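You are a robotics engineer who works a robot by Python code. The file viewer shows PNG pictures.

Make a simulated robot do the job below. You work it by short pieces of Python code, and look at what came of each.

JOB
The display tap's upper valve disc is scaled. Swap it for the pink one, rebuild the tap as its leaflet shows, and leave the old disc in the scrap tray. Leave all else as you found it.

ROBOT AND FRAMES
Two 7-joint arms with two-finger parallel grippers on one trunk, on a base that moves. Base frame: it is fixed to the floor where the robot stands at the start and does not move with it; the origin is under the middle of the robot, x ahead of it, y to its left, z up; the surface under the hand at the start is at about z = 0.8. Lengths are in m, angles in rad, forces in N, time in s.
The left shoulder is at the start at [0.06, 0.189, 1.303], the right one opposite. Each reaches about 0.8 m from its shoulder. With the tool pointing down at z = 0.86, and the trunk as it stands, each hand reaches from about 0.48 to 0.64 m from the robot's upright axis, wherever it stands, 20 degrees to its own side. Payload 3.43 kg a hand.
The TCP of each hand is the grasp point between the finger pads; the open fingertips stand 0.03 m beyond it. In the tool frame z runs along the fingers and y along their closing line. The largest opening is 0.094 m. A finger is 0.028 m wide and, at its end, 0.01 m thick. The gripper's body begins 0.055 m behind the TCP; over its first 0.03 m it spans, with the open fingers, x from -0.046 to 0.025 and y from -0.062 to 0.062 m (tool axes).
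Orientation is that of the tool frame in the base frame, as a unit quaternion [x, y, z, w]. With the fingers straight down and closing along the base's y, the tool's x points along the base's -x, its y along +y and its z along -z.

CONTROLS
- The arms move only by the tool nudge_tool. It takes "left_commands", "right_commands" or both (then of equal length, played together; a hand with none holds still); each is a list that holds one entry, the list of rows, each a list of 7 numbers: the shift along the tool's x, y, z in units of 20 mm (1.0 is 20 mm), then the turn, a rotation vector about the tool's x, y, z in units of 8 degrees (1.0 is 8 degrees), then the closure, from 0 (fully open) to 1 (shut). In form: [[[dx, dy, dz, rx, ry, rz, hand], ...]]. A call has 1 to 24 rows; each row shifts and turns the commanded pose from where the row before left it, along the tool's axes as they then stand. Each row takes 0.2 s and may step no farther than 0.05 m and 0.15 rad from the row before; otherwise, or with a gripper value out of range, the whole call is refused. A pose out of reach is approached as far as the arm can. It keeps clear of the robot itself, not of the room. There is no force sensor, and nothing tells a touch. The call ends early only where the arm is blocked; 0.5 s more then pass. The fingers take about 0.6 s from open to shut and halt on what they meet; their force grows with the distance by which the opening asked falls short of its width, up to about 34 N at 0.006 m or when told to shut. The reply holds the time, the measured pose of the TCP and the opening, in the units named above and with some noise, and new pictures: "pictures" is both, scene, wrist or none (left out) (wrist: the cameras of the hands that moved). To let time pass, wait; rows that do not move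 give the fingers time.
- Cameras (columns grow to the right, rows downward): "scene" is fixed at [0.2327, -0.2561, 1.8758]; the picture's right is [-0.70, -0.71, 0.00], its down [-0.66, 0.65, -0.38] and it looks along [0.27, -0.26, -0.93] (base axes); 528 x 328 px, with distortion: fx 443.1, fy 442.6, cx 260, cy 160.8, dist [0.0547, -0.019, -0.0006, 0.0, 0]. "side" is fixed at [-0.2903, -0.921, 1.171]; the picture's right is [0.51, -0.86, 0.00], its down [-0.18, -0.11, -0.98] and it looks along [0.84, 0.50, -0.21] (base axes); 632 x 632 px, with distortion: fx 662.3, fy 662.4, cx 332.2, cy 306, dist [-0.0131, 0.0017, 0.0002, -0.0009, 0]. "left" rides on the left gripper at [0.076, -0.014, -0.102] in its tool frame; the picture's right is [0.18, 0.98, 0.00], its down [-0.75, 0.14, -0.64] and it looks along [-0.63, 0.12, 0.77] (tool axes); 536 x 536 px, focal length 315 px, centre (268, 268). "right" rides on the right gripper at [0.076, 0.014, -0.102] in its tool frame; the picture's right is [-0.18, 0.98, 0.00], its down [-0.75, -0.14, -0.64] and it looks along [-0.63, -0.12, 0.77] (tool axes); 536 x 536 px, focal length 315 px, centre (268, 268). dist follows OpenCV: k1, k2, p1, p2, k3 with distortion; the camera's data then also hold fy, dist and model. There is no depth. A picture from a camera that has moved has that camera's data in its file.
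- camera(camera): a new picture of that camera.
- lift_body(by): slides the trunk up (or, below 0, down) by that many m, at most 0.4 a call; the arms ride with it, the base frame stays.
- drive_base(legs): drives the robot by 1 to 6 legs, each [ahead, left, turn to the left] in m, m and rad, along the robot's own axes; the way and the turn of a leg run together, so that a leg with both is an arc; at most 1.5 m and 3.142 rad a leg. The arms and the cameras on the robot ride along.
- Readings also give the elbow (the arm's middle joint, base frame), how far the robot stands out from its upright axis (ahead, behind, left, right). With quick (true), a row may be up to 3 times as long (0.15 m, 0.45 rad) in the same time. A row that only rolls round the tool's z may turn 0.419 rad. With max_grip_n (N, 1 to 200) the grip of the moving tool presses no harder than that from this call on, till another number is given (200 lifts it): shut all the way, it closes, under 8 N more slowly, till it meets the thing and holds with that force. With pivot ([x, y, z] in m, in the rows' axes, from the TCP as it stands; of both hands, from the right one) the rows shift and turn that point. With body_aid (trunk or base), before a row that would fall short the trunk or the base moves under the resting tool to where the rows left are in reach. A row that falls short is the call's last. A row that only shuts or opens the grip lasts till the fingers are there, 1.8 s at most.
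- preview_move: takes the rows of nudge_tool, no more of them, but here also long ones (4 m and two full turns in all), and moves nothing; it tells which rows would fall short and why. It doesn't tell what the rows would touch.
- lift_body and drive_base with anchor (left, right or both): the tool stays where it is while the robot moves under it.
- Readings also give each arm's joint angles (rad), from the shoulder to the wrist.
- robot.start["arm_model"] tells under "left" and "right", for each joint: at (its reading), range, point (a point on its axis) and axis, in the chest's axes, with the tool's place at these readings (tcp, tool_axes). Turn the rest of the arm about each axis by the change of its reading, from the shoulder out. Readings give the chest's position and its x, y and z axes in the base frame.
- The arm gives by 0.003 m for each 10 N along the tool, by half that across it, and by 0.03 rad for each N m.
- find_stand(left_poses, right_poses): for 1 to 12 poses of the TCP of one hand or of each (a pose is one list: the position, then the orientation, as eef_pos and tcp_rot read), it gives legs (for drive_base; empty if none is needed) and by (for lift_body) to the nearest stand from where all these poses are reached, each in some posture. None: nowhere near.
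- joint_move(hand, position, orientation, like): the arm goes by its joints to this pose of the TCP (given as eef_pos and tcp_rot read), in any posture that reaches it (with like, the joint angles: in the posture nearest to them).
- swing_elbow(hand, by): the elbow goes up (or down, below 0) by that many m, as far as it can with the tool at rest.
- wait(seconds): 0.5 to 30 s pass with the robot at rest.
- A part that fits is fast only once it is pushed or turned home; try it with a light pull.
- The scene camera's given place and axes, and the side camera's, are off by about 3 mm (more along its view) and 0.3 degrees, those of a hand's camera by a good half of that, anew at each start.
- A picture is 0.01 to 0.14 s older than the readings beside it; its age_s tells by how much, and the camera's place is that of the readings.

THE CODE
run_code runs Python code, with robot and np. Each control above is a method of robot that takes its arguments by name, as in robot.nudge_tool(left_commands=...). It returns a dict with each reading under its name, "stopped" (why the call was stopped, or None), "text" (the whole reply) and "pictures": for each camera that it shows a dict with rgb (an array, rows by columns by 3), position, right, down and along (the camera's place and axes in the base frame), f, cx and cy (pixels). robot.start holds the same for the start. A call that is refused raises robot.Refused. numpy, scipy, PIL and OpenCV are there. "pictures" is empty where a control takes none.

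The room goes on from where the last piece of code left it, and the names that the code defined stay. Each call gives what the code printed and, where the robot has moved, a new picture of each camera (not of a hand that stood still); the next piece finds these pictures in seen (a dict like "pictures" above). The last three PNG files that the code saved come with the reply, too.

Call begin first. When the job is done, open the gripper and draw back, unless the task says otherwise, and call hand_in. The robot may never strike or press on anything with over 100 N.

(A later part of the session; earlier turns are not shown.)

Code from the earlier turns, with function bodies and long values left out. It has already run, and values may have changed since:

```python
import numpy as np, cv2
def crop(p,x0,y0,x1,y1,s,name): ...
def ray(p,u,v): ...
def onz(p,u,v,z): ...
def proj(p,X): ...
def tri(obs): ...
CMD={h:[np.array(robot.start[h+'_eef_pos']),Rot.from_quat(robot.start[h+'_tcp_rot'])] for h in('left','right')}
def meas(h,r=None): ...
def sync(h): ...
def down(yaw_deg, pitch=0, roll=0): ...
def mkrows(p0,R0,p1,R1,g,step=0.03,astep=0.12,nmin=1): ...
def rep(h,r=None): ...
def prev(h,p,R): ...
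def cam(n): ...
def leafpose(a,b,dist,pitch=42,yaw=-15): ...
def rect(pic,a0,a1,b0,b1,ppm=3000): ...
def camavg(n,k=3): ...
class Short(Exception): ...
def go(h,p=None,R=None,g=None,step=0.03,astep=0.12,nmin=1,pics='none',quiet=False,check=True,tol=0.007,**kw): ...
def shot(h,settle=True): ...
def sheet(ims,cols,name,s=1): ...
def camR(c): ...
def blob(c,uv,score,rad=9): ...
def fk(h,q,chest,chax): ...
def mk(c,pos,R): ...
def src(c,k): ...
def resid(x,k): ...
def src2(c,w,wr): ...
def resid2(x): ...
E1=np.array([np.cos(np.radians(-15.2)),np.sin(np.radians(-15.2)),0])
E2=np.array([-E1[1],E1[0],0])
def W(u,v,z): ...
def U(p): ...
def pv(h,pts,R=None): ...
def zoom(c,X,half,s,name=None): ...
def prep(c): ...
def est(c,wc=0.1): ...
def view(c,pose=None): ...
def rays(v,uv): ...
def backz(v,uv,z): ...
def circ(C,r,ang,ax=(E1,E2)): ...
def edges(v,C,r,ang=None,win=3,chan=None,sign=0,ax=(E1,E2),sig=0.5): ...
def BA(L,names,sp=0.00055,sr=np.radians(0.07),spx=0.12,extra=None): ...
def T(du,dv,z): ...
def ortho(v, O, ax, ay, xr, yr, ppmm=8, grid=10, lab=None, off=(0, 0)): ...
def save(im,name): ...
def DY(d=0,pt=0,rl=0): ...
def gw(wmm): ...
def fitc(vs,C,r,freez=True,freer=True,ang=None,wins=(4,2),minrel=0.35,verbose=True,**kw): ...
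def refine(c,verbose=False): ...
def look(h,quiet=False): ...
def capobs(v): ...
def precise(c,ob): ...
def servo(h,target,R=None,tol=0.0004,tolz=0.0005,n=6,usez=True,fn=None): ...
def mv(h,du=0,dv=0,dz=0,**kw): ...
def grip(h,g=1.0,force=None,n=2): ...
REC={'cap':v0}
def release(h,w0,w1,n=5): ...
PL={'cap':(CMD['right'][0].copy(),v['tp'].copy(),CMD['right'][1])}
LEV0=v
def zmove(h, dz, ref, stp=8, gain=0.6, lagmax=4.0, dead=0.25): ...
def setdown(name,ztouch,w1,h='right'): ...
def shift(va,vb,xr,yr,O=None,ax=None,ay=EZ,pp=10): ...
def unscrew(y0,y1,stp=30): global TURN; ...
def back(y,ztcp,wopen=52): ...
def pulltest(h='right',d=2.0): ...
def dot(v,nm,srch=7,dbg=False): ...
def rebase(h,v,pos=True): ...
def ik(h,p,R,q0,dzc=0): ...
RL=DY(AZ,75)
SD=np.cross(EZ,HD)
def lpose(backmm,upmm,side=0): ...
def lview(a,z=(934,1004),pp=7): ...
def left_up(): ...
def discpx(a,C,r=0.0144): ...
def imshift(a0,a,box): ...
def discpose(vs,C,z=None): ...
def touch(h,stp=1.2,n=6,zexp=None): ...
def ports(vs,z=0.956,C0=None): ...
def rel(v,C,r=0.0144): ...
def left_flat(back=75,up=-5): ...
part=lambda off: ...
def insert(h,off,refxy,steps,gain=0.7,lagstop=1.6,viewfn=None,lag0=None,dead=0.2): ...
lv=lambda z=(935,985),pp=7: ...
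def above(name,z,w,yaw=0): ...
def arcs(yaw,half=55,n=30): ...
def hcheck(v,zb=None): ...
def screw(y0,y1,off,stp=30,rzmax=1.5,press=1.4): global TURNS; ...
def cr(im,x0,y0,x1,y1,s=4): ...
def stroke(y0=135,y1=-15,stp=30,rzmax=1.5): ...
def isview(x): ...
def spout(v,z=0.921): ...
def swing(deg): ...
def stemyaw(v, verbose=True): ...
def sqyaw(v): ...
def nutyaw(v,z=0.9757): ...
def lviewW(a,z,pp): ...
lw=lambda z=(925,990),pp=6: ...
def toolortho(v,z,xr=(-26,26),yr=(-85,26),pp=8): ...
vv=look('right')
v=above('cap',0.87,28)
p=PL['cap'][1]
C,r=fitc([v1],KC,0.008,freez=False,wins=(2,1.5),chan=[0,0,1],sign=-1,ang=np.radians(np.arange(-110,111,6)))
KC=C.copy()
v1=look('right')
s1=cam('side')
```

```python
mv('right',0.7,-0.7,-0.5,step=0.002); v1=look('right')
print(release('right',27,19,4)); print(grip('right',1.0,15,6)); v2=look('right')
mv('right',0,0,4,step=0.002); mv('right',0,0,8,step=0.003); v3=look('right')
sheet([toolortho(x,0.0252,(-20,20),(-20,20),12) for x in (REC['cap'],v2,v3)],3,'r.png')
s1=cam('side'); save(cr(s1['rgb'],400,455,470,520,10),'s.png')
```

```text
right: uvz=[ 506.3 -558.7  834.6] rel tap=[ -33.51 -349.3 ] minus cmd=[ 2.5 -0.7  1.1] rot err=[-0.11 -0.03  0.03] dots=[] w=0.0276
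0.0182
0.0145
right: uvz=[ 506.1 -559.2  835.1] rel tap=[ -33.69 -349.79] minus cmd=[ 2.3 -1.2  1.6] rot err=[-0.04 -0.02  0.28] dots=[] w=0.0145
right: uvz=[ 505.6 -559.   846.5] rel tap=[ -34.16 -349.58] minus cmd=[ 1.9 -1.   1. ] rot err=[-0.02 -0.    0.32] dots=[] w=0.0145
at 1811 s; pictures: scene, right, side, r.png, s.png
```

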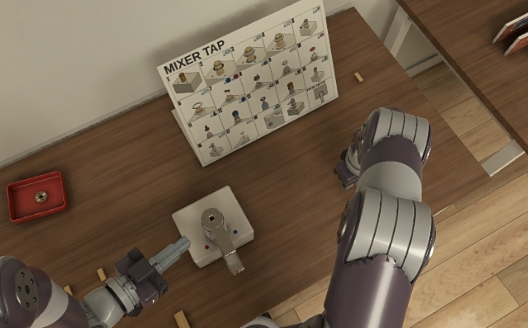

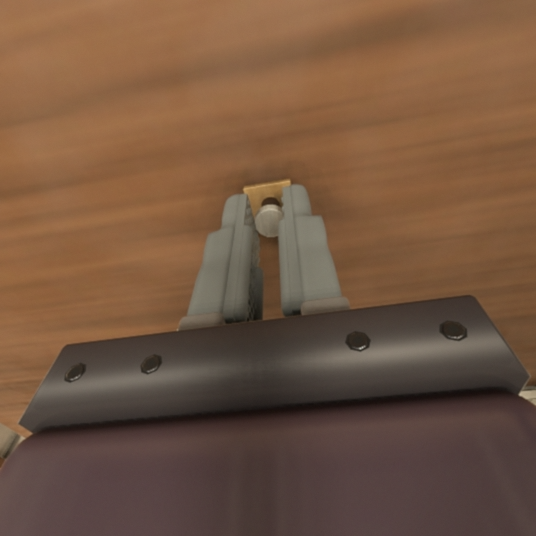

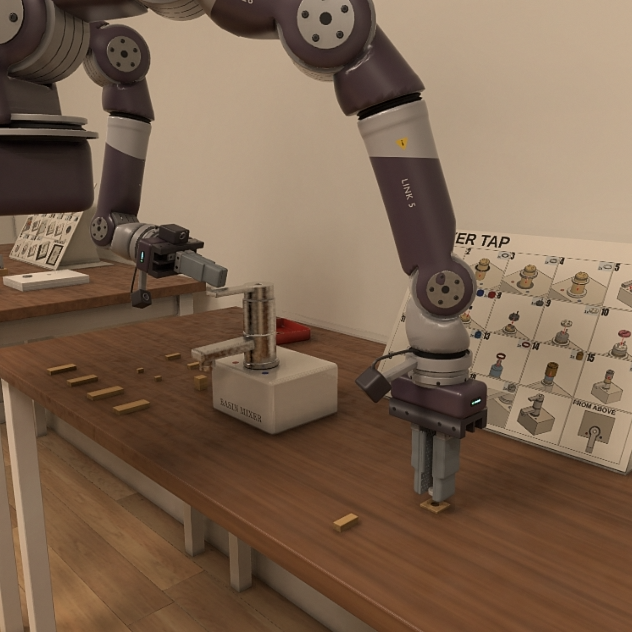

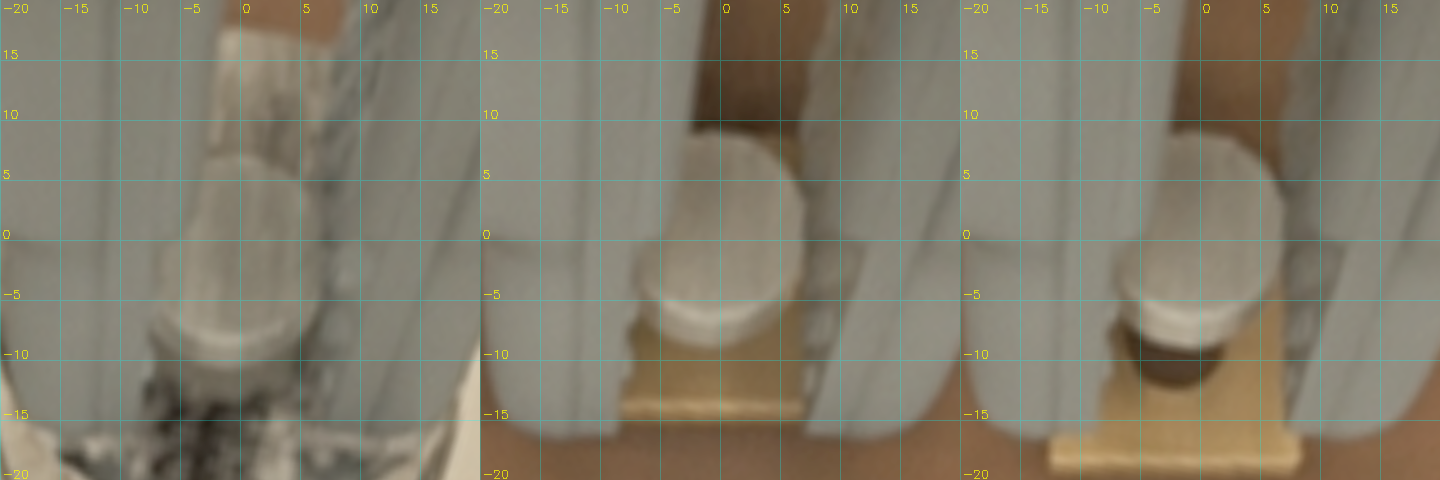

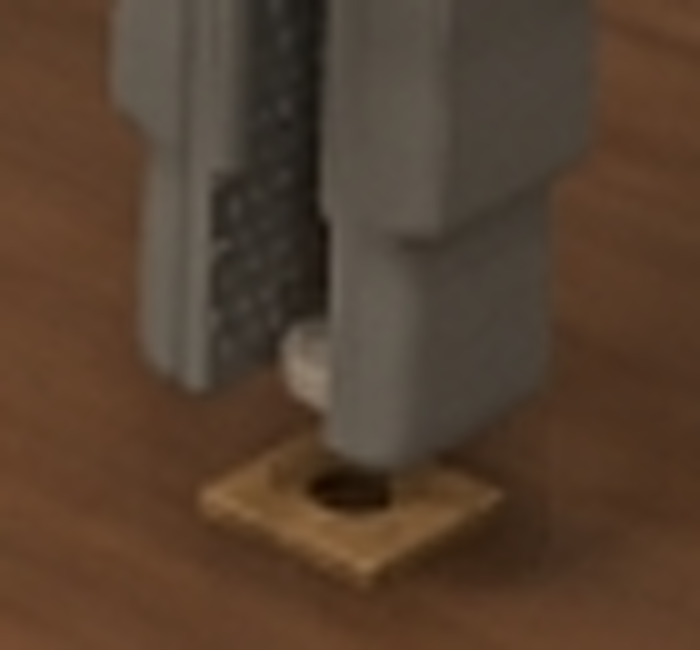

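```python
OFFK=np.array([-0.0014,0.00047,0.0340])
go('left',lpose(72,14),RL,step=0.01)
go('right',[CMD['right'][0][0],CMD['right'][0][1],1.055],quiet=True,step=0.02)
go('right',T(0,-0.03,1.055),DY(105),quiet=True,step=0.02)
v=look('right'); rebase('right',v); go('right',T(0,0,1.055),DY(105),quiet=True,step=0.015)
vB=servo('right',T(0.0002,0.0,1.0095),fn=part(OFFK),n=4); aB=look('left')
go('right',R=DY(15),quiet=True); vA=servo('right',T(0.0002,0.0,1.0095),fn=part(OFFK),n=3); aA=look('left')
sheet([lviewW(aA,(985,1025),12),lviewW(aB,(985,1025),12)],2,'l.png')
for x in (vA,vB): print(np.round(U(part(OFFK)(x)-T(0,0,0))*1000,2), round((part(OFFK)(x)-T(0,0,0))@SD*1000,2))
```

```text
left t=1811.6 pos=[ 0.4655 -0.2469  1.0302] err_mm=[-1.2  0.1  1.1] err_deg=[-0.   -0.23 -0.04] w=0.0003 stop=None
right: uvz=[ 541.3 -237.4 1054.9] rel tap=[  1.51 -27.96] minus cmd=[ 1.5  2.  -0.1] rot err=[-0.22  0.17  0.35] dots=['b'] w=0.0145
right servo 3: err=[ 0.57 -0.61 -0.01] uvz=[ 541.3 -211.3 1043.5] minus cmd=[-0.6 -1.1  0.7] rot err=[ 0.04 -0.08 -0.17] dots=['b'] w=0.0145
left: uvz=[ 513.6 -116.6 1031.5] rel tap=[-26.21  92.78] minus cmd=[-1.5 -0.7  2.5] rot err=[-0.05 -0.16 -0.03] dots=[] w=0.0003
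right servo 2: err=[-0.43  0.38  0.04] uvz=[ 538.3 -209.8 1043.5] minus cmd=[-0.9 -2.2 -0.3] rot err=[-0.12 -0.12  0.14] dots=['b', 'r'] w=0.0145
left: uvz=[ 513.6 -116.6 1031.5] rel tap=[-26.24  92.8 ] minus cmd=[-1.6 -0.6  2.5] rot err=[-0.05 -0.16 -0.03] dots=[] w=0.0003
[  -0.23    0.38 1009.54] -0.13
[   0.77   -0.61 1009.49] 0.59
at 1830 s; pictures: scene, right, left, side, l.png
```

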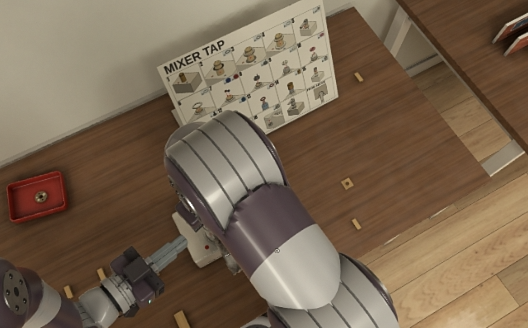

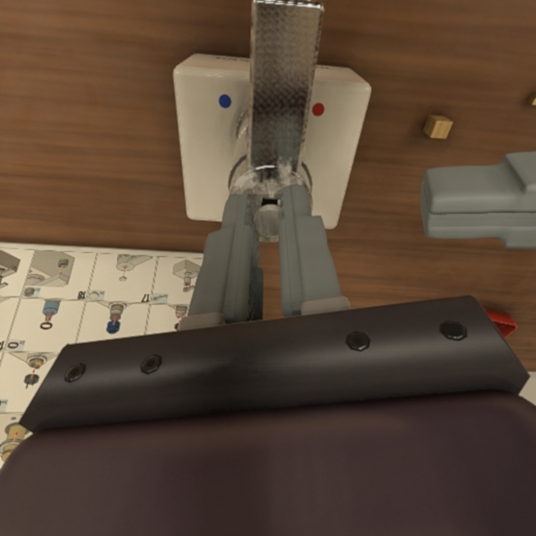

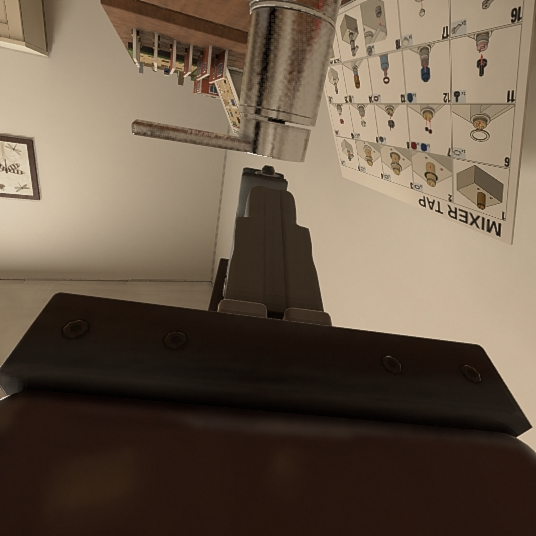

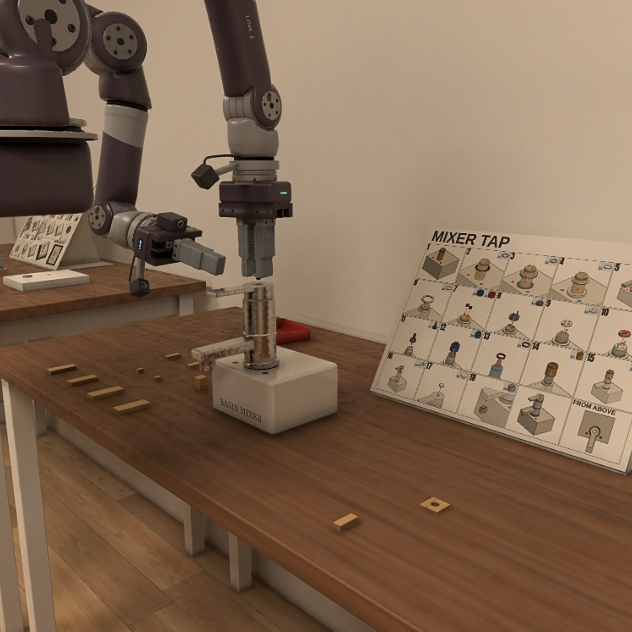

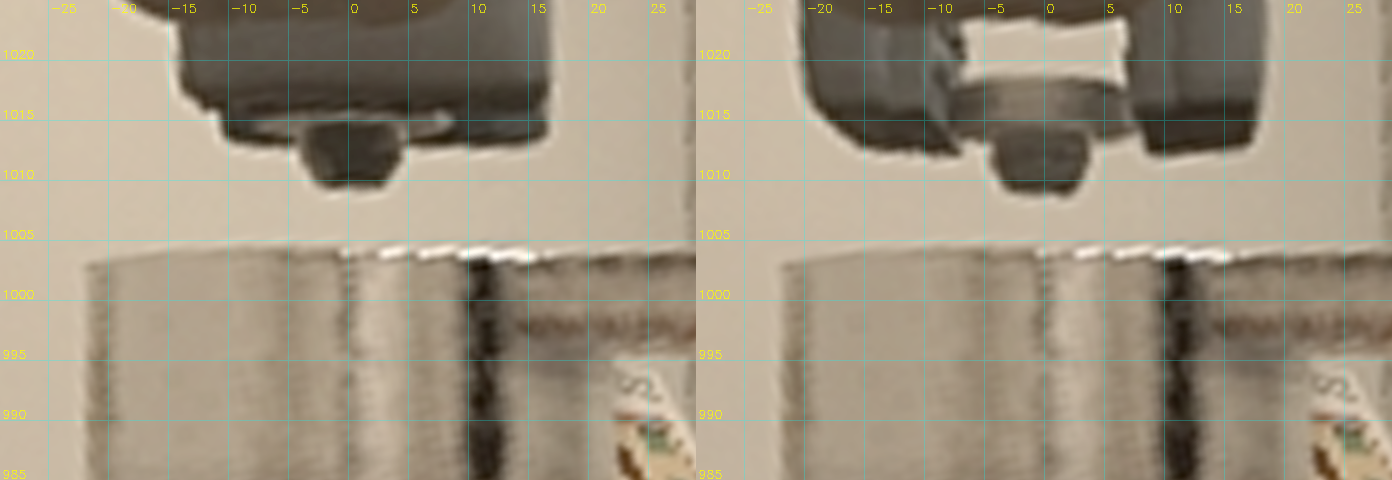

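```python
OFFK=np.array([-0.0016,0.00047,0.0340]); REFK=T(0.00015,0.0,0)
v=servo('right',T(0.00015,0.0,1.0045),fn=part(OFFK),n=5,tol=0.00035,tolz=0.0006)
l0=(v['tp']-CMD['right'][0])[2]*1000
ims0=[lw((975,1020),7)()]
v,ims=insert('right',OFFK,REFK,[1.8,1.5,1.3,1.0,1.0,0.8,0.8],lag0=l0,lagstop=1.6,dead=0.3,gain=0.6,viewfn=lw((975,1020),7))
sheet(ims0+ims,4,'l.png')
```

```text
right servo 4: err=[ 0.49  0.23 -0.25] uvz=[ 538.9 -210.  1038.2] minus cmd=[-0.8 -2.9 -0.4] rot err=[-0.11 -0.17  0.1 ] dots=['b', 'r'] w=0.0145
  part z=1002.0 tcp z=1036.0 off=[0.15 0.64] minus cmd=[-0.8 -2.5 -0.9] rot=[-0.1  -0.13  0.13] ['b', 'r'] w=0.0145
  part z=1001.3 tcp z=1035.3 off=[ 0.59 -0.44] minus cmd=[-0.3 -3.2 -0.1] rot=[-0.09 -0.17  0.12] ['b', 'r'] w=0.0145
  part z=1000.2 tcp z=1034.2 off=[-0.04  0.41] minus cmd=[-0.6 -2.6  0.2] rot=[-0.12 -0.14  0.14] ['b', 'r'] w=0.0145
  part z=999.6 tcp z=1033.6 off=[-0.44 -0.16] minus cmd=[-1.  -2.9  0.5] rot=[-0.12 -0.18  0.12] ['b', 'r'] w=0.0145
  part z=998.1 tcp z=1032.1 off=[-0.52 -0.39] minus cmd=[-1.4 -3.2  0. ] rot=[-0.1  -0.16  0.15] ['b', 'r'] w=0.0145
  part z=998.0 tcp z=1032.0 off=[-0.43 -0.46] minus cmd=[-1.5 -3.5  0.8] rot=[-0.03 -0.02  0.2 ] ['b', 'r'] w=0.0145
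  part z=997.8 tcp z=1031.8 off=[-0.22 -0.41] minus cmd=[-1.5 -3.7  1.4] rot=[-0.08  0.1   0.19] ['b', 'r'] w=0.0145
  contact
at 1847 s; pictures: scene, right, side, l.png
```

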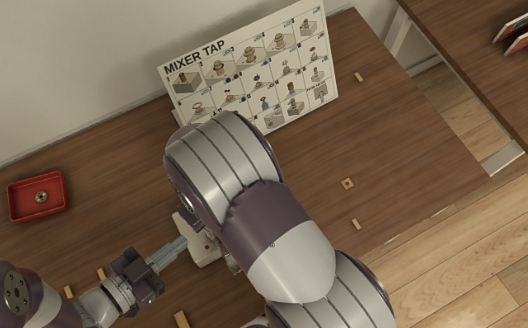

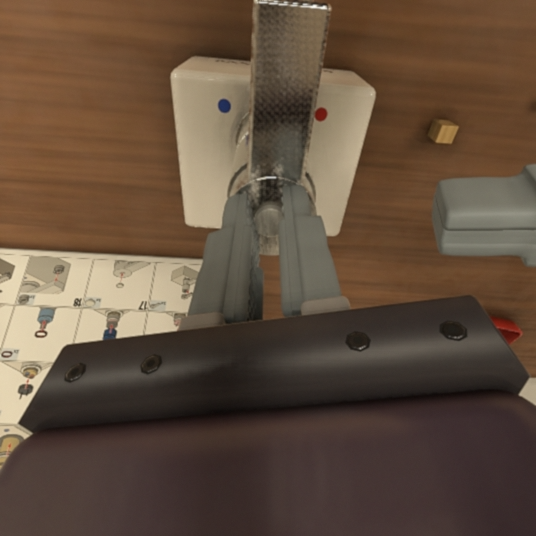

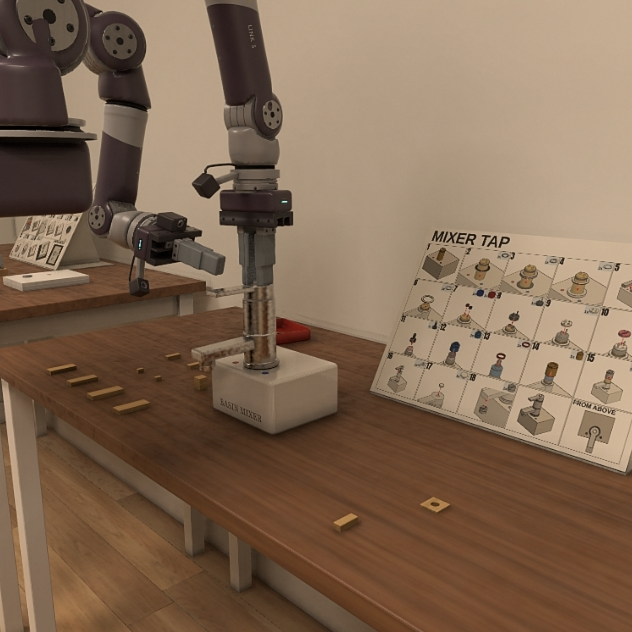

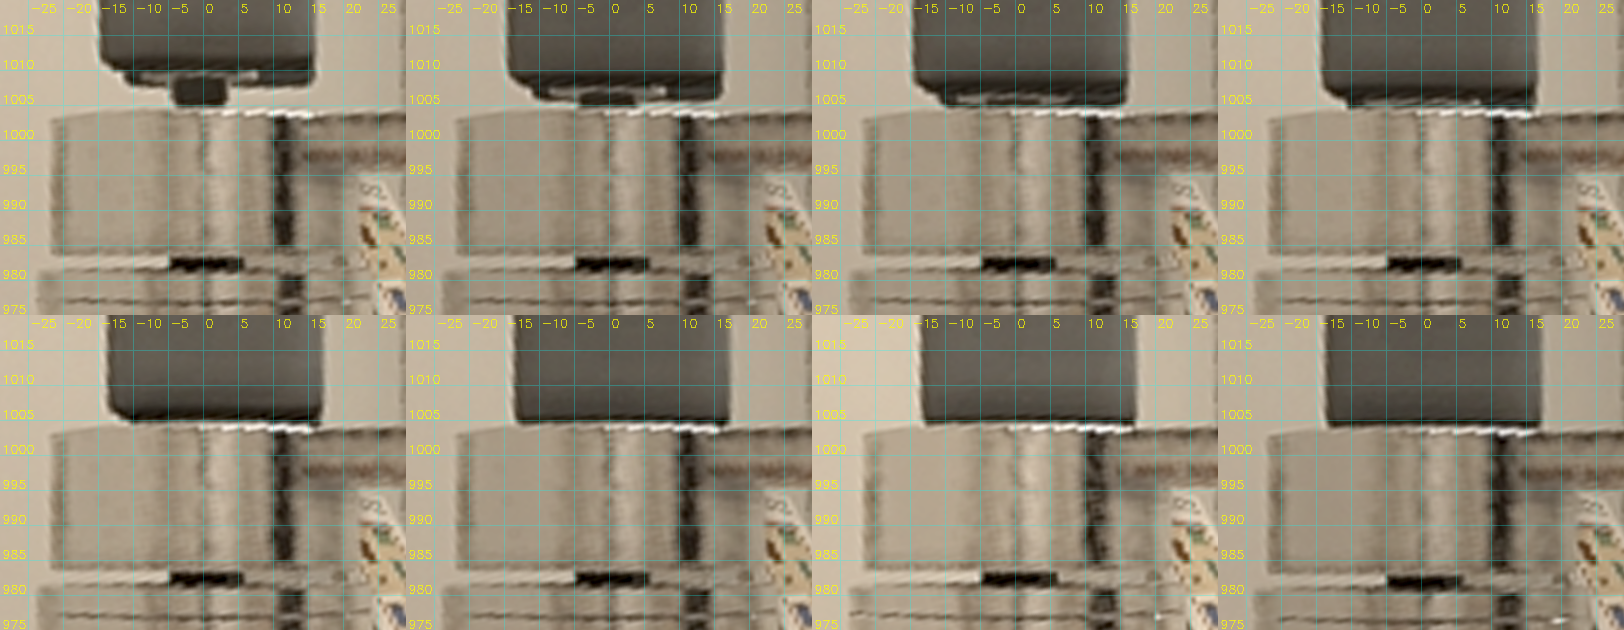

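```python
mv('right',0,0,1.5,step=0.002); v=look('right'); ims=[lw((975,1020),9)()]
r=pulltest('right',0.8); ims.append(lw((975,1020),9)())
if r<0.4:
    r=pulltest('right',0.6); ims.append(lw((975,1020),9)())
sheet(ims,3,'l.png')
```

```text
right: uvz=[ 539.2 -210.3 1031.9] rel tap=[-0.57 -0.93] minus cmd=[-0.6 -3.4 -0.1] rot err=[-0.09 -0.02  0.15] dots=['b', 'r'] w=0.0145
  pull 0.8: rise 0.12 lag -0.8
  pull 0.6: rise -0.07 lag -0.9
at 1852 s; pictures: scene, side, l.png
```

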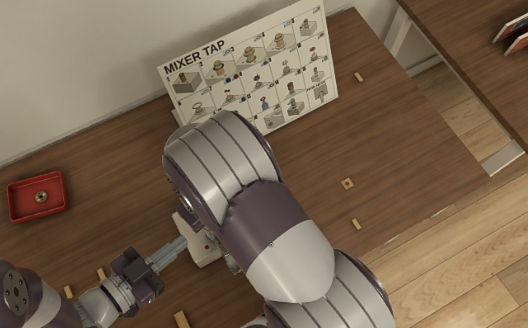

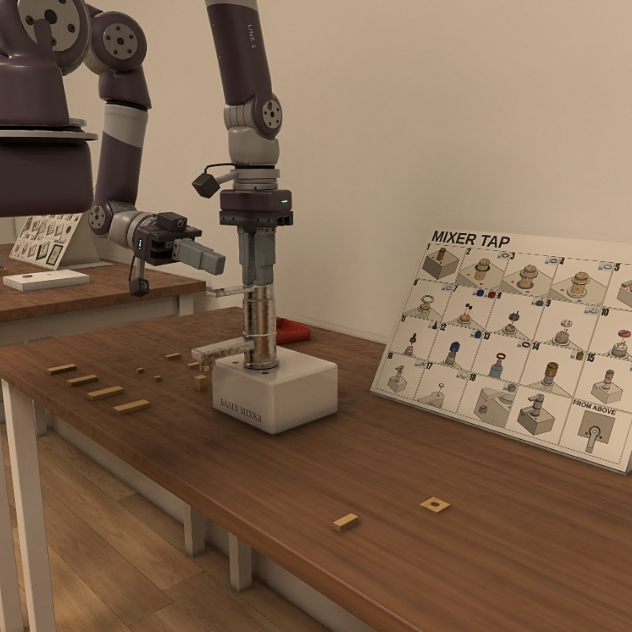

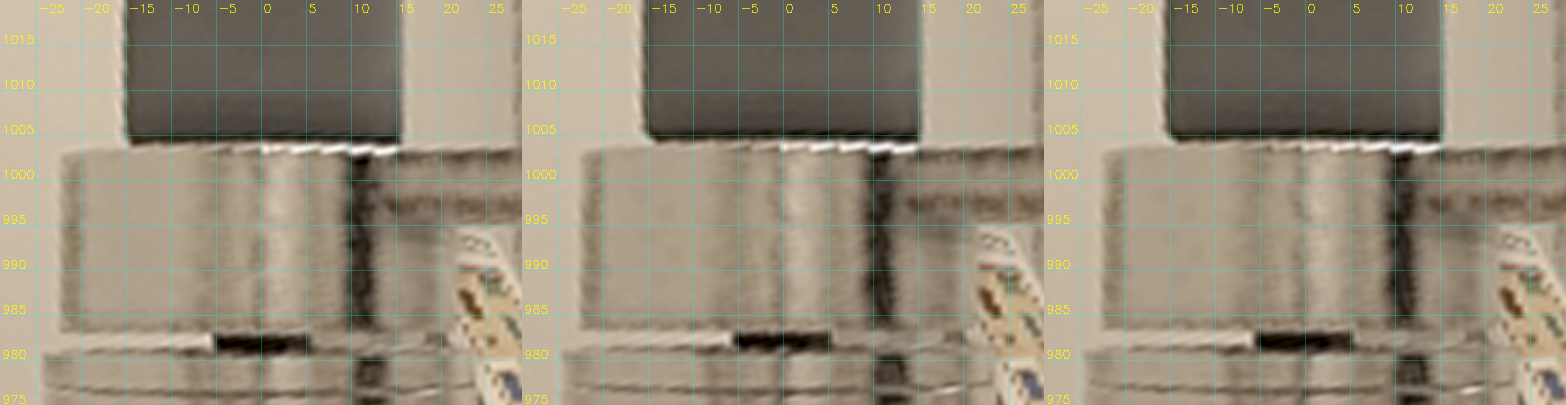

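```python
v=look('right'); r=pulltest('right',0.7); v=look('right'); ims=[lw((975,1020),9)()]
mv('right',0,0,-2.2,step=0.002); v=look('right')
mv('right',0,0,-1.8,step=0.002); v=look('right'); ims.append(lw((975,1020),9)())
mv('right',0,0.3,1.8,step=0.002); v=look('right'); ims.append(lw((975,1020),9)())
sheet(ims,3,'l.png')
```

```text
right: uvz=[ 539.2 -209.7 1032.4] rel tap=[-0.6  -0.34] minus cmd=[-0.6 -2.8 -1. ] rot err=[-0.08 -0.05  0.17] dots=['b', 'r'] w=0.0145
  pull 0.7: rise 1.01 lag -0.6
right: uvz=[ 539.2 -209.5 1033.5] rel tap=[-0.56 -0.14] minus cmd=[-0.6 -2.6 -0.6] rot err=[-0.08 -0.04  0.13] dots=['b', 'r'] w=0.0145
right: uvz=[ 539.2 -210.  1031.8] rel tap=[-0.6  -0.55] minus cmd=[-0.6 -3.  -0. ] rot err=[-0.07 -0.06  0.16] dots=['b', 'r'] w=0.0145
right: uvz=[ 539.1 -209.9 1031.8] rel tap=[-0.68 -0.52] minus cmd=[-0.7 -3.   1.7] rot err=[-0.07 -0.02  0.17] dots=['b', 'r'] w=0.0145
right: uvz=[ 539.2 -209.9 1031.9] rel tap=[-0.65 -0.52] minus cmd=[-0.7 -3.3  0. ] rot err=[-0.09  0.01  0.15] dots=['b', 'r'] w=0.0145
at 1859 s; pictures: scene, side, l.png
```

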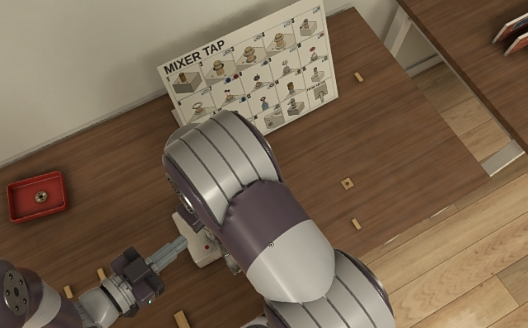

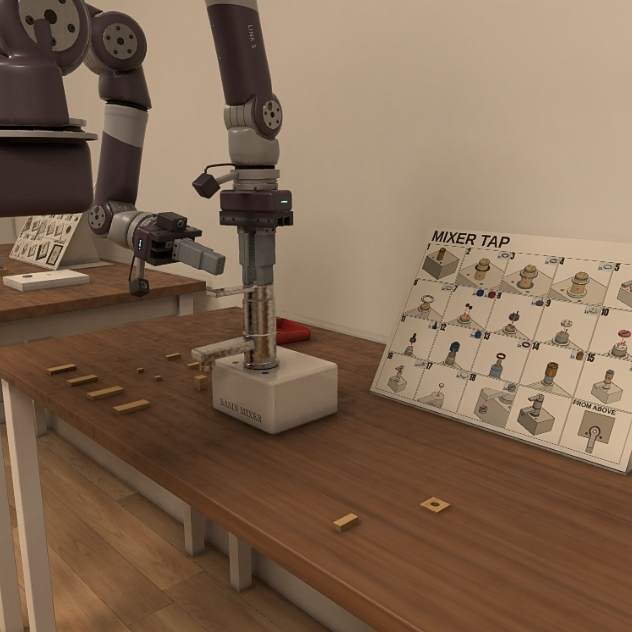

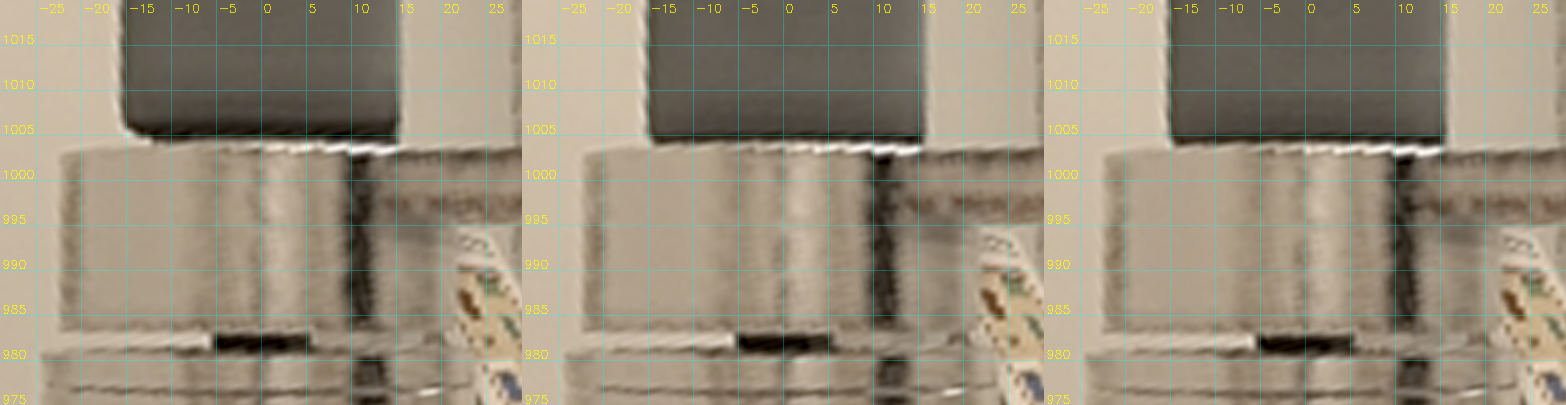

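```python
print(release('right',13,26,5)); v=look('right')
rebase('right',v)
mv('right',0,0,4,step=0.002); mv('right',0,0,14,step=0.006); vv=look('right')
go('left',lpose(72,32),RL,step=0.01); a=look('left')
save(lviewW(a,(975,1020),16),'l.png')
fitc([vv],T(0,0,1.0064),0.008,freez=False,wins=(2,1.5),ang=np.radians(np.arange(-120,121,6)))
save(ortho(vv,T(0,0,1.0064),-E2,E1,(-26,26),(-28,24),12,grid=5),'r.png')
```

```text
0.0288
right: uvz=[ 539.2 -209.5 1032.5] rel tap=[-0.56 -0.1 ] minus cmd=[-0.6 -2.9  0.7] rot err=[-0.1   0.19  0.18] dots=['b', 'r'] w=0.0278
right: uvz=[ 539.5 -209.5 1050.6] rel tap=[-0.26 -0.06] minus cmd=[0.3 0.  0. ] rot err=[0.   0.12 0.03] dots=['b', 'r'] w=0.026
left t=1863.7 pos=[ 0.4649 -0.247   1.049 ] err_mm=[-1.8 -0.   1.9] err_deg=[-0.   -0.23 -0.04] w=0.0003 stop=None
left: uvz=[ 513.1 -116.8 1048.8] rel tap=[-26.73  92.61] minus cmd=[-2.  -0.8  1.7] rot err=[ 0.04 -0.22 -0.03] dots=[] w=0.0003
circle [ 539.87 -209.15 1006.4 ] rel tap [0.07 0.25] r 7.92 mad 0.08 n 41
at 1864 s; pictures: scene, right, left, side, l.png, r.png
```

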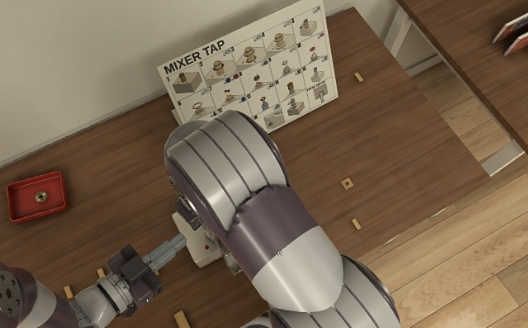

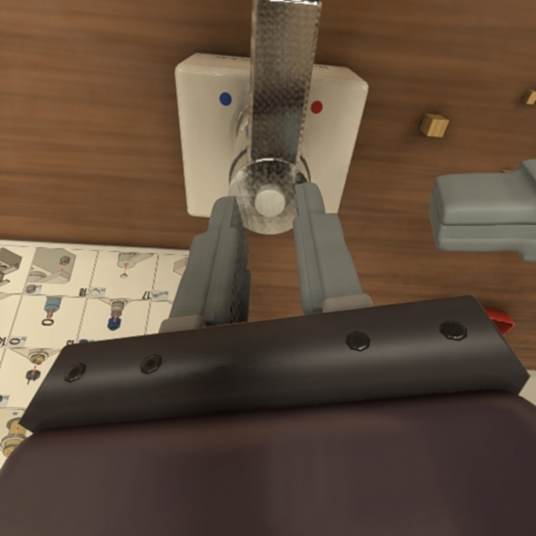

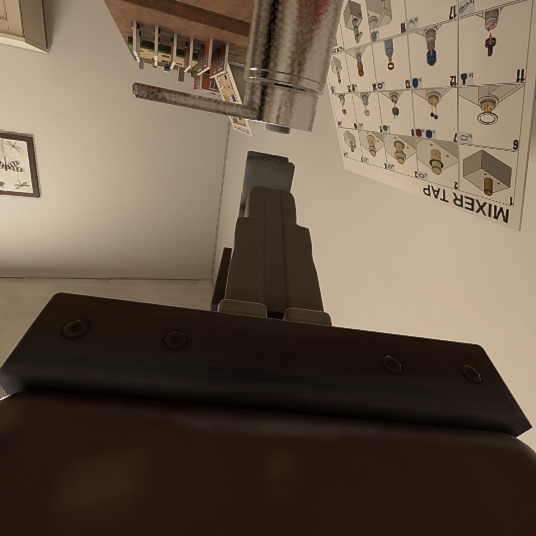

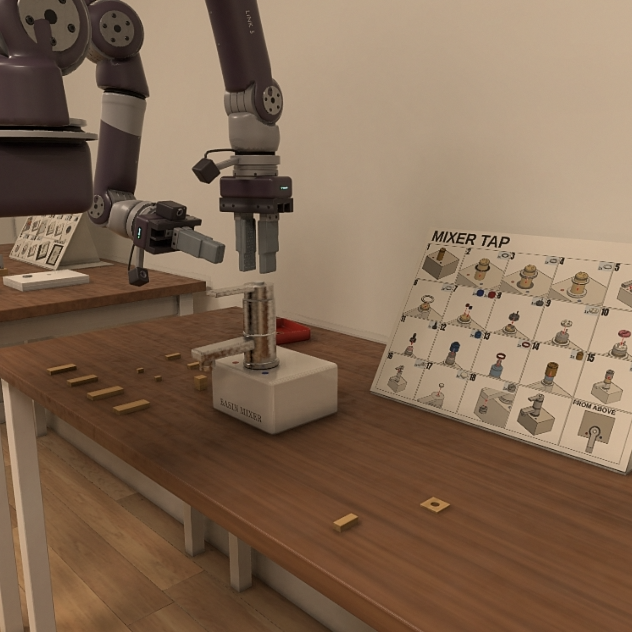

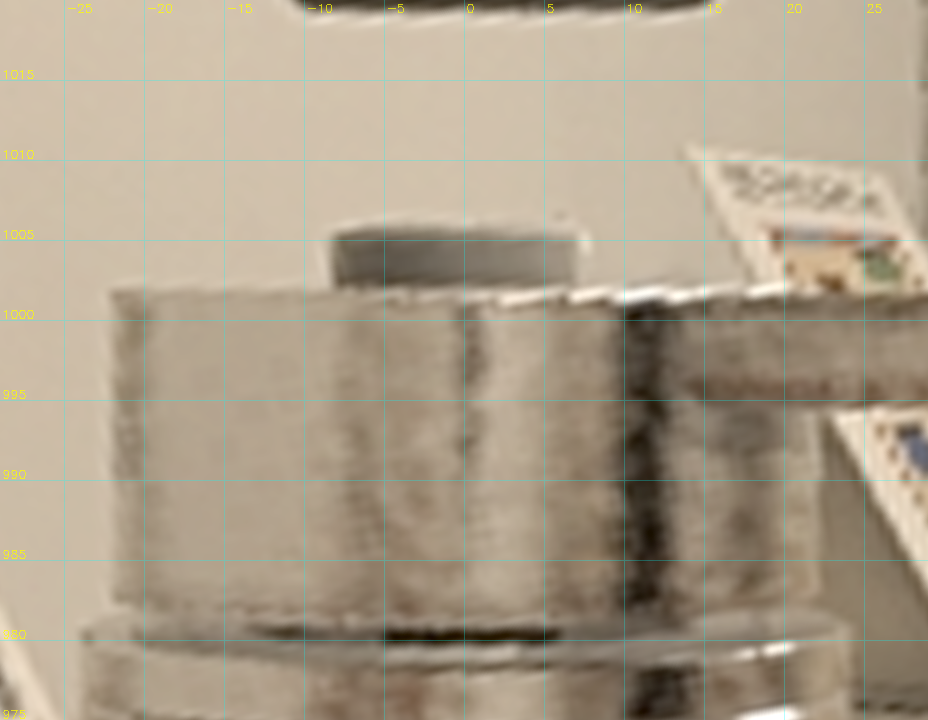

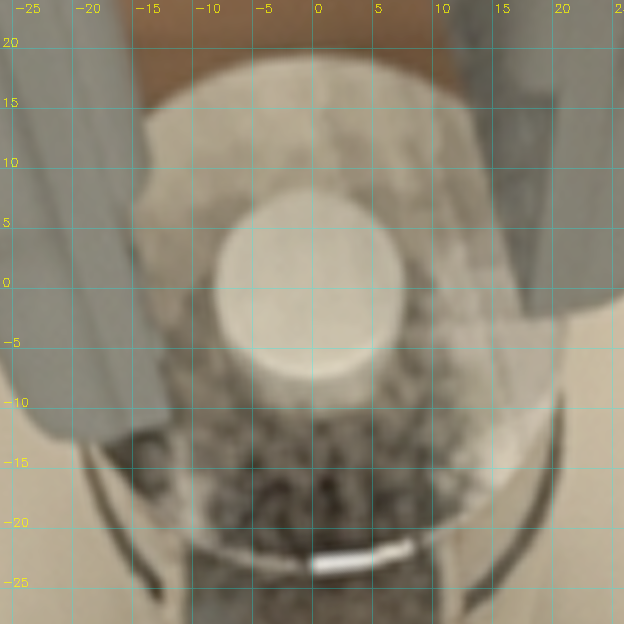

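```python
go('left',lpose(72,22),RL,step=0.01)
print(grip('right',1.0,15,5))
v=servo('right',T(0.0001,0.0002,1.0385),fn=part(np.array([0,0.00047,0])),n=4,tolz=0.0007)
l0=(v['tp']-CMD['right'][0])[2]*1000; print('l0',l0)
v,ims=insert('right',np.array([0,0.00047,0.0297]),T(0.0001,0.0002,0),[1.5,1.2,1.0,1.0,1.0,1.0,0.8],lag0=l0,lagstop=3.0,dead=0.6,gain=0.3,viewfn=lw((975,1020),7))
sheet(ims,4,'l.png')
```

```text
left t=1864.8 pos=[ 0.4652 -0.2469  1.039 ] err_mm=[-1.5  0.1  1.9] err_deg=[-0.12 -0.12 -0.02] w=0.0003 stop=None
0.0
right servo 2: err=[-0.13  0.17  0.36] uvz=[ 539.9 -209.5 1038.9] minus cmd=[-1.   0.4 -0.5] rot err=[-0.09  0.05  0.03] dots=['b', 'r'] w=0.0
l0 -0.5224073152820807
  part z=1008.3 tcp z=1038.0 off=[-0.57 -0.49] minus cmd=[-1.3 -0.2  0.1] rot=[-0.09  0.06  0.02] ['b', 'r'] w=0.0
  part z=1006.4 tcp z=1036.2 off=[ 0.5  -0.61] minus cmd=[-0.2 -0.3 -0.5] rot=[-0.12  0.08  0.03] ['b', 'r'] w=0.0
  part z=1005.9 tcp z=1035.6 off=[ 0.81 -0.36] minus cmd=[ 0.1 -0.2 -0.1] rot=[-0.13  0.08  0.01] ['b', 'r'] w=0.0
  part z=1005.9 tcp z=1035.6 off=[ 0.84 -0.21] minus cmd=[ 0.3 -0.1  0.9] rot=[-0.12  0.08  0.03] ['b', 'r'] w=0.0
  part z=1005.9 tcp z=1035.6 off=[ 0.46 -0.2 ] minus cmd=[ 0.1 -0.1  1.9] rot=[-0.07 -0.08  0.01] ['b', 'r'] w=0.0
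  part z=1005.9 tcp z=1035.6 off=[ 0.25 -0.29] minus cmd=[-0.  -0.1  3. ] rot=[-0.14  0.05 -0.03] ['b', 'r'] w=0.0
  contact
at 1879 s; pictures: scene, right, left, side, l.png
```

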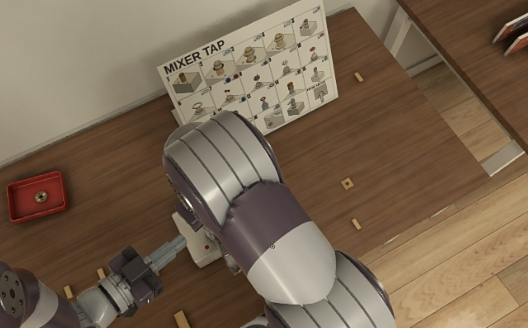

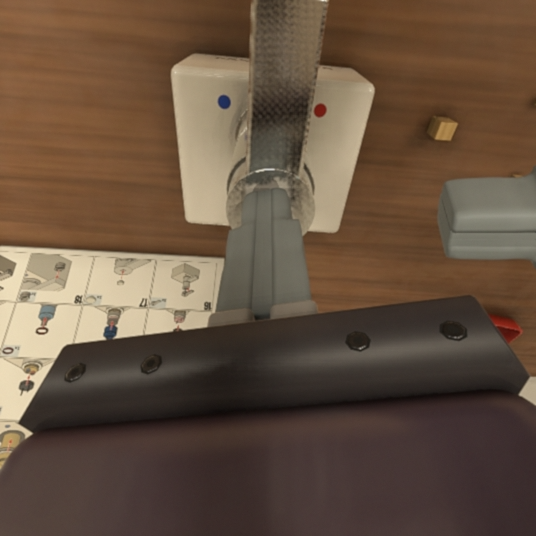

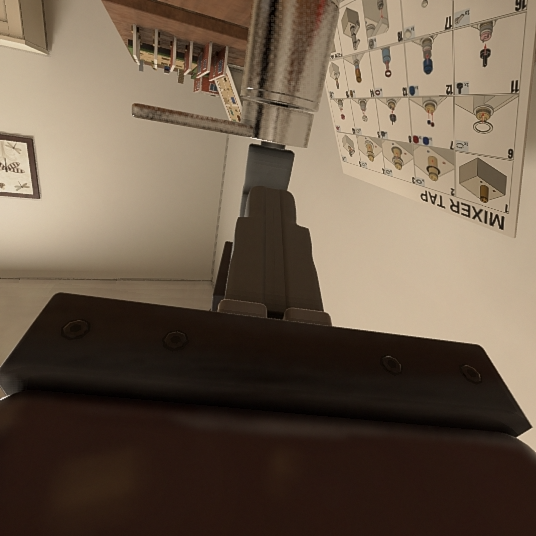

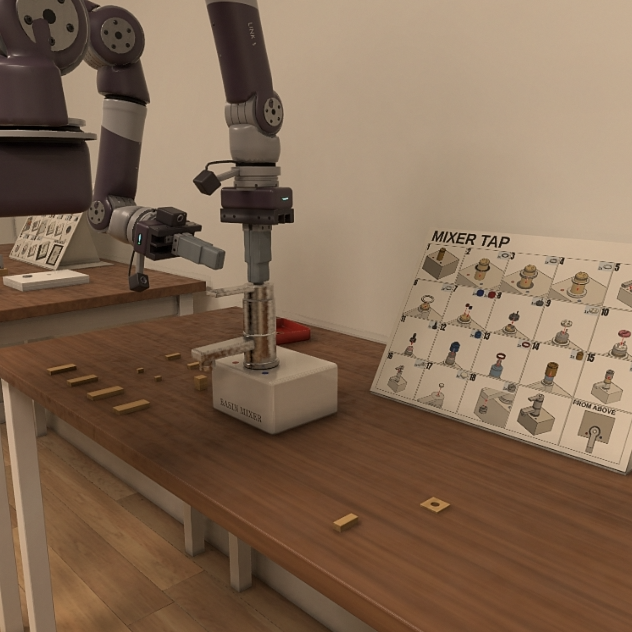

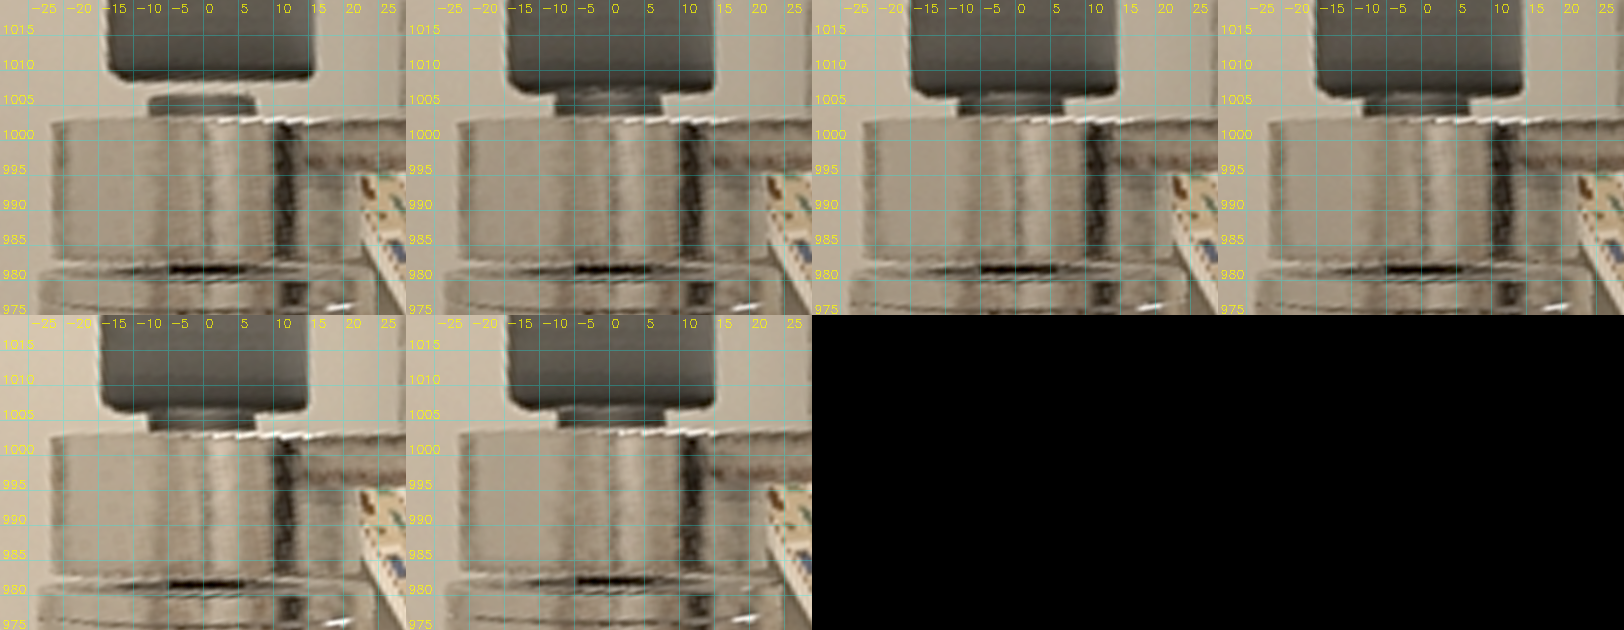

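```python
mv('right',0,0,-1.5,step=0.002); v=look('right'); ims=[lw((975,1020),9)()]
mv('right',0,0,9,step=0.003); v=look('right')
release('right',5,26,3)
rebase('right',look('right',True))
go('right',R=DY(105),quiet=True)
v=servo('right',T(0.0001,0.0002,1.0375),fn=part(np.array([0,0.00047,0])),n=4,tolz=0.0007)
mv('right',0,0,-2.5,step=0.002); v=look('right')
mv('right',0,0,(1.0327-v['tp'][2])*1000,step=0.002); v=look('right'); ims.append(lw((975,1020),9)())
sheet(ims,2,'l.png')
```

```text
right: uvz=[ 540.3 -209.7 1035.4] rel tap=[ 0.52 -0.25] minus cmd=[-0.1  0.   4.2] rot err=[-0.12 -0.16 -0.05] dots=['b', 'r'] w=0.0
right: uvz=[ 539.9 -209.3 1039.1] rel tap=[0.09 0.12] minus cmd=[-0.5  0.4 -1. ] rot err=[-0.05  0.04  0.02] dots=['b', 'r'] w=0.0
right servo 3: err=[-0.48  0.78  0.21] uvz=[ 539.9 -208.3 1037.7] minus cmd=[-0.1 -0.5  0. ] rot err=[ 0.06 -0.09  0.  ] dots=['b'] w=0.026
right: uvz=[ 539.7 -208.5 1034.8] rel tap=[-0.08  0.86] minus cmd=[-0.2 -0.8 -0.4] rot err=[ 0.08 -0.06 -0.02] dots=['b'] w=0.026
right: uvz=[ 539.6 -208.3 1032.8] rel tap=[-0.24  1.11] minus cmd=[-0.4 -0.5 -0.3] rot err=[ 0.09 -0.1   0.02] dots=['b'] w=0.026
at 1894 s; pictures: scene, right, side, l.png
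```

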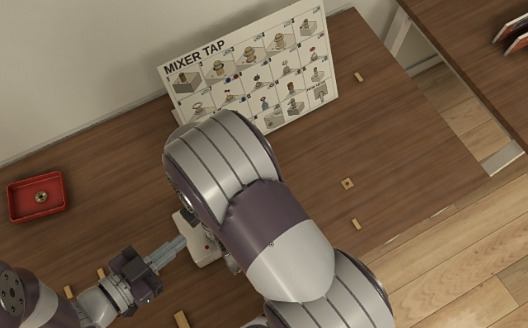

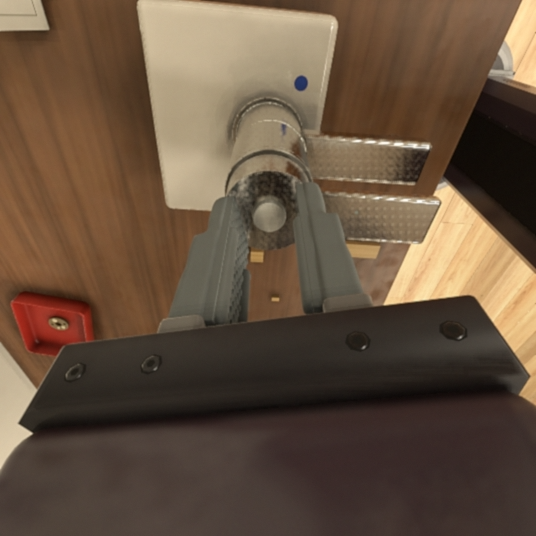

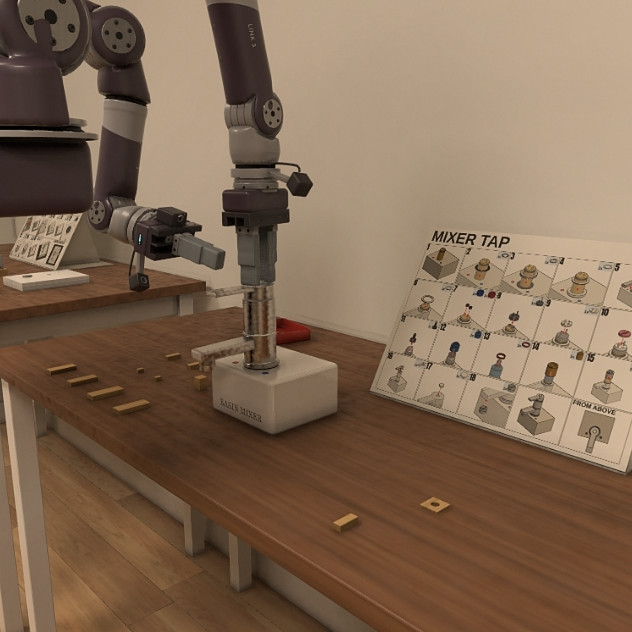

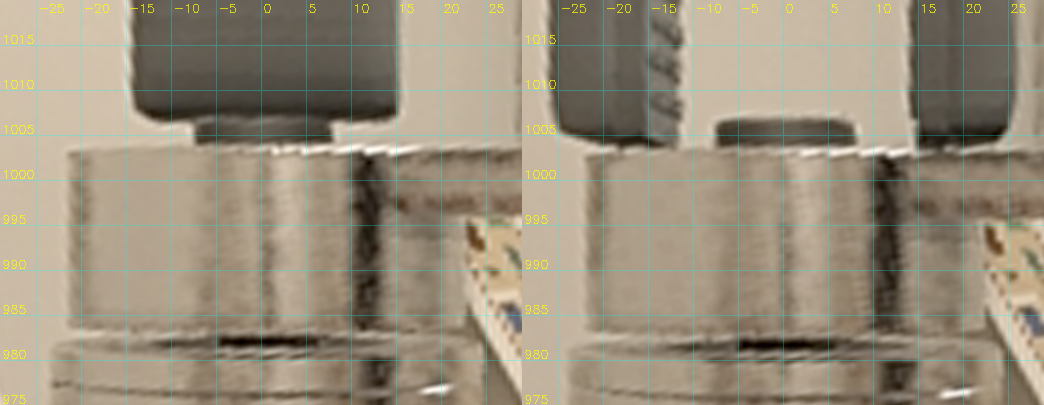

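```python
go('right',CMD['right'][0]+SD*0.0007+W(0,-0.0005,-0.0003),quiet=True,step=0.002)
release('right',26,19,3); print(grip('right',1.0,2,8)); v=look('right'); ims=[lw((975,1020),9)()]
for i in range(2):
    mv('right',0,0,1.3,step=0.0007); v=look('right'); ims.append(lw((975,1020),9)())
sheet(ims,3,'l.png')
```

```text
0.0148
right: uvz=[ 539.8 -207.9 1032.9] rel tap=[0.02 1.49] minus cmd=[-0.8  0.2  0.1] rot err=[0.01 0.17 0.  ] dots=['b'] w=0.0148
right: uvz=[ 540.2 -208.  1033. ] rel tap=[0.4  1.41] minus cmd=[-0.4  0.1 -1.1] rot err=[ 0.07  0.4  -0.03] dots=['b'] w=0.0148
right: uvz=[ 541.1 -207.3 1036.4] rel tap=[1.31 2.1 ] minus cmd=[0.5 0.8 1. ] rot err=[-0.07 -0.02 -0.01] dots=['b'] w=0.0001
at 1902 s; pictures: scene, right, side, l.png
```

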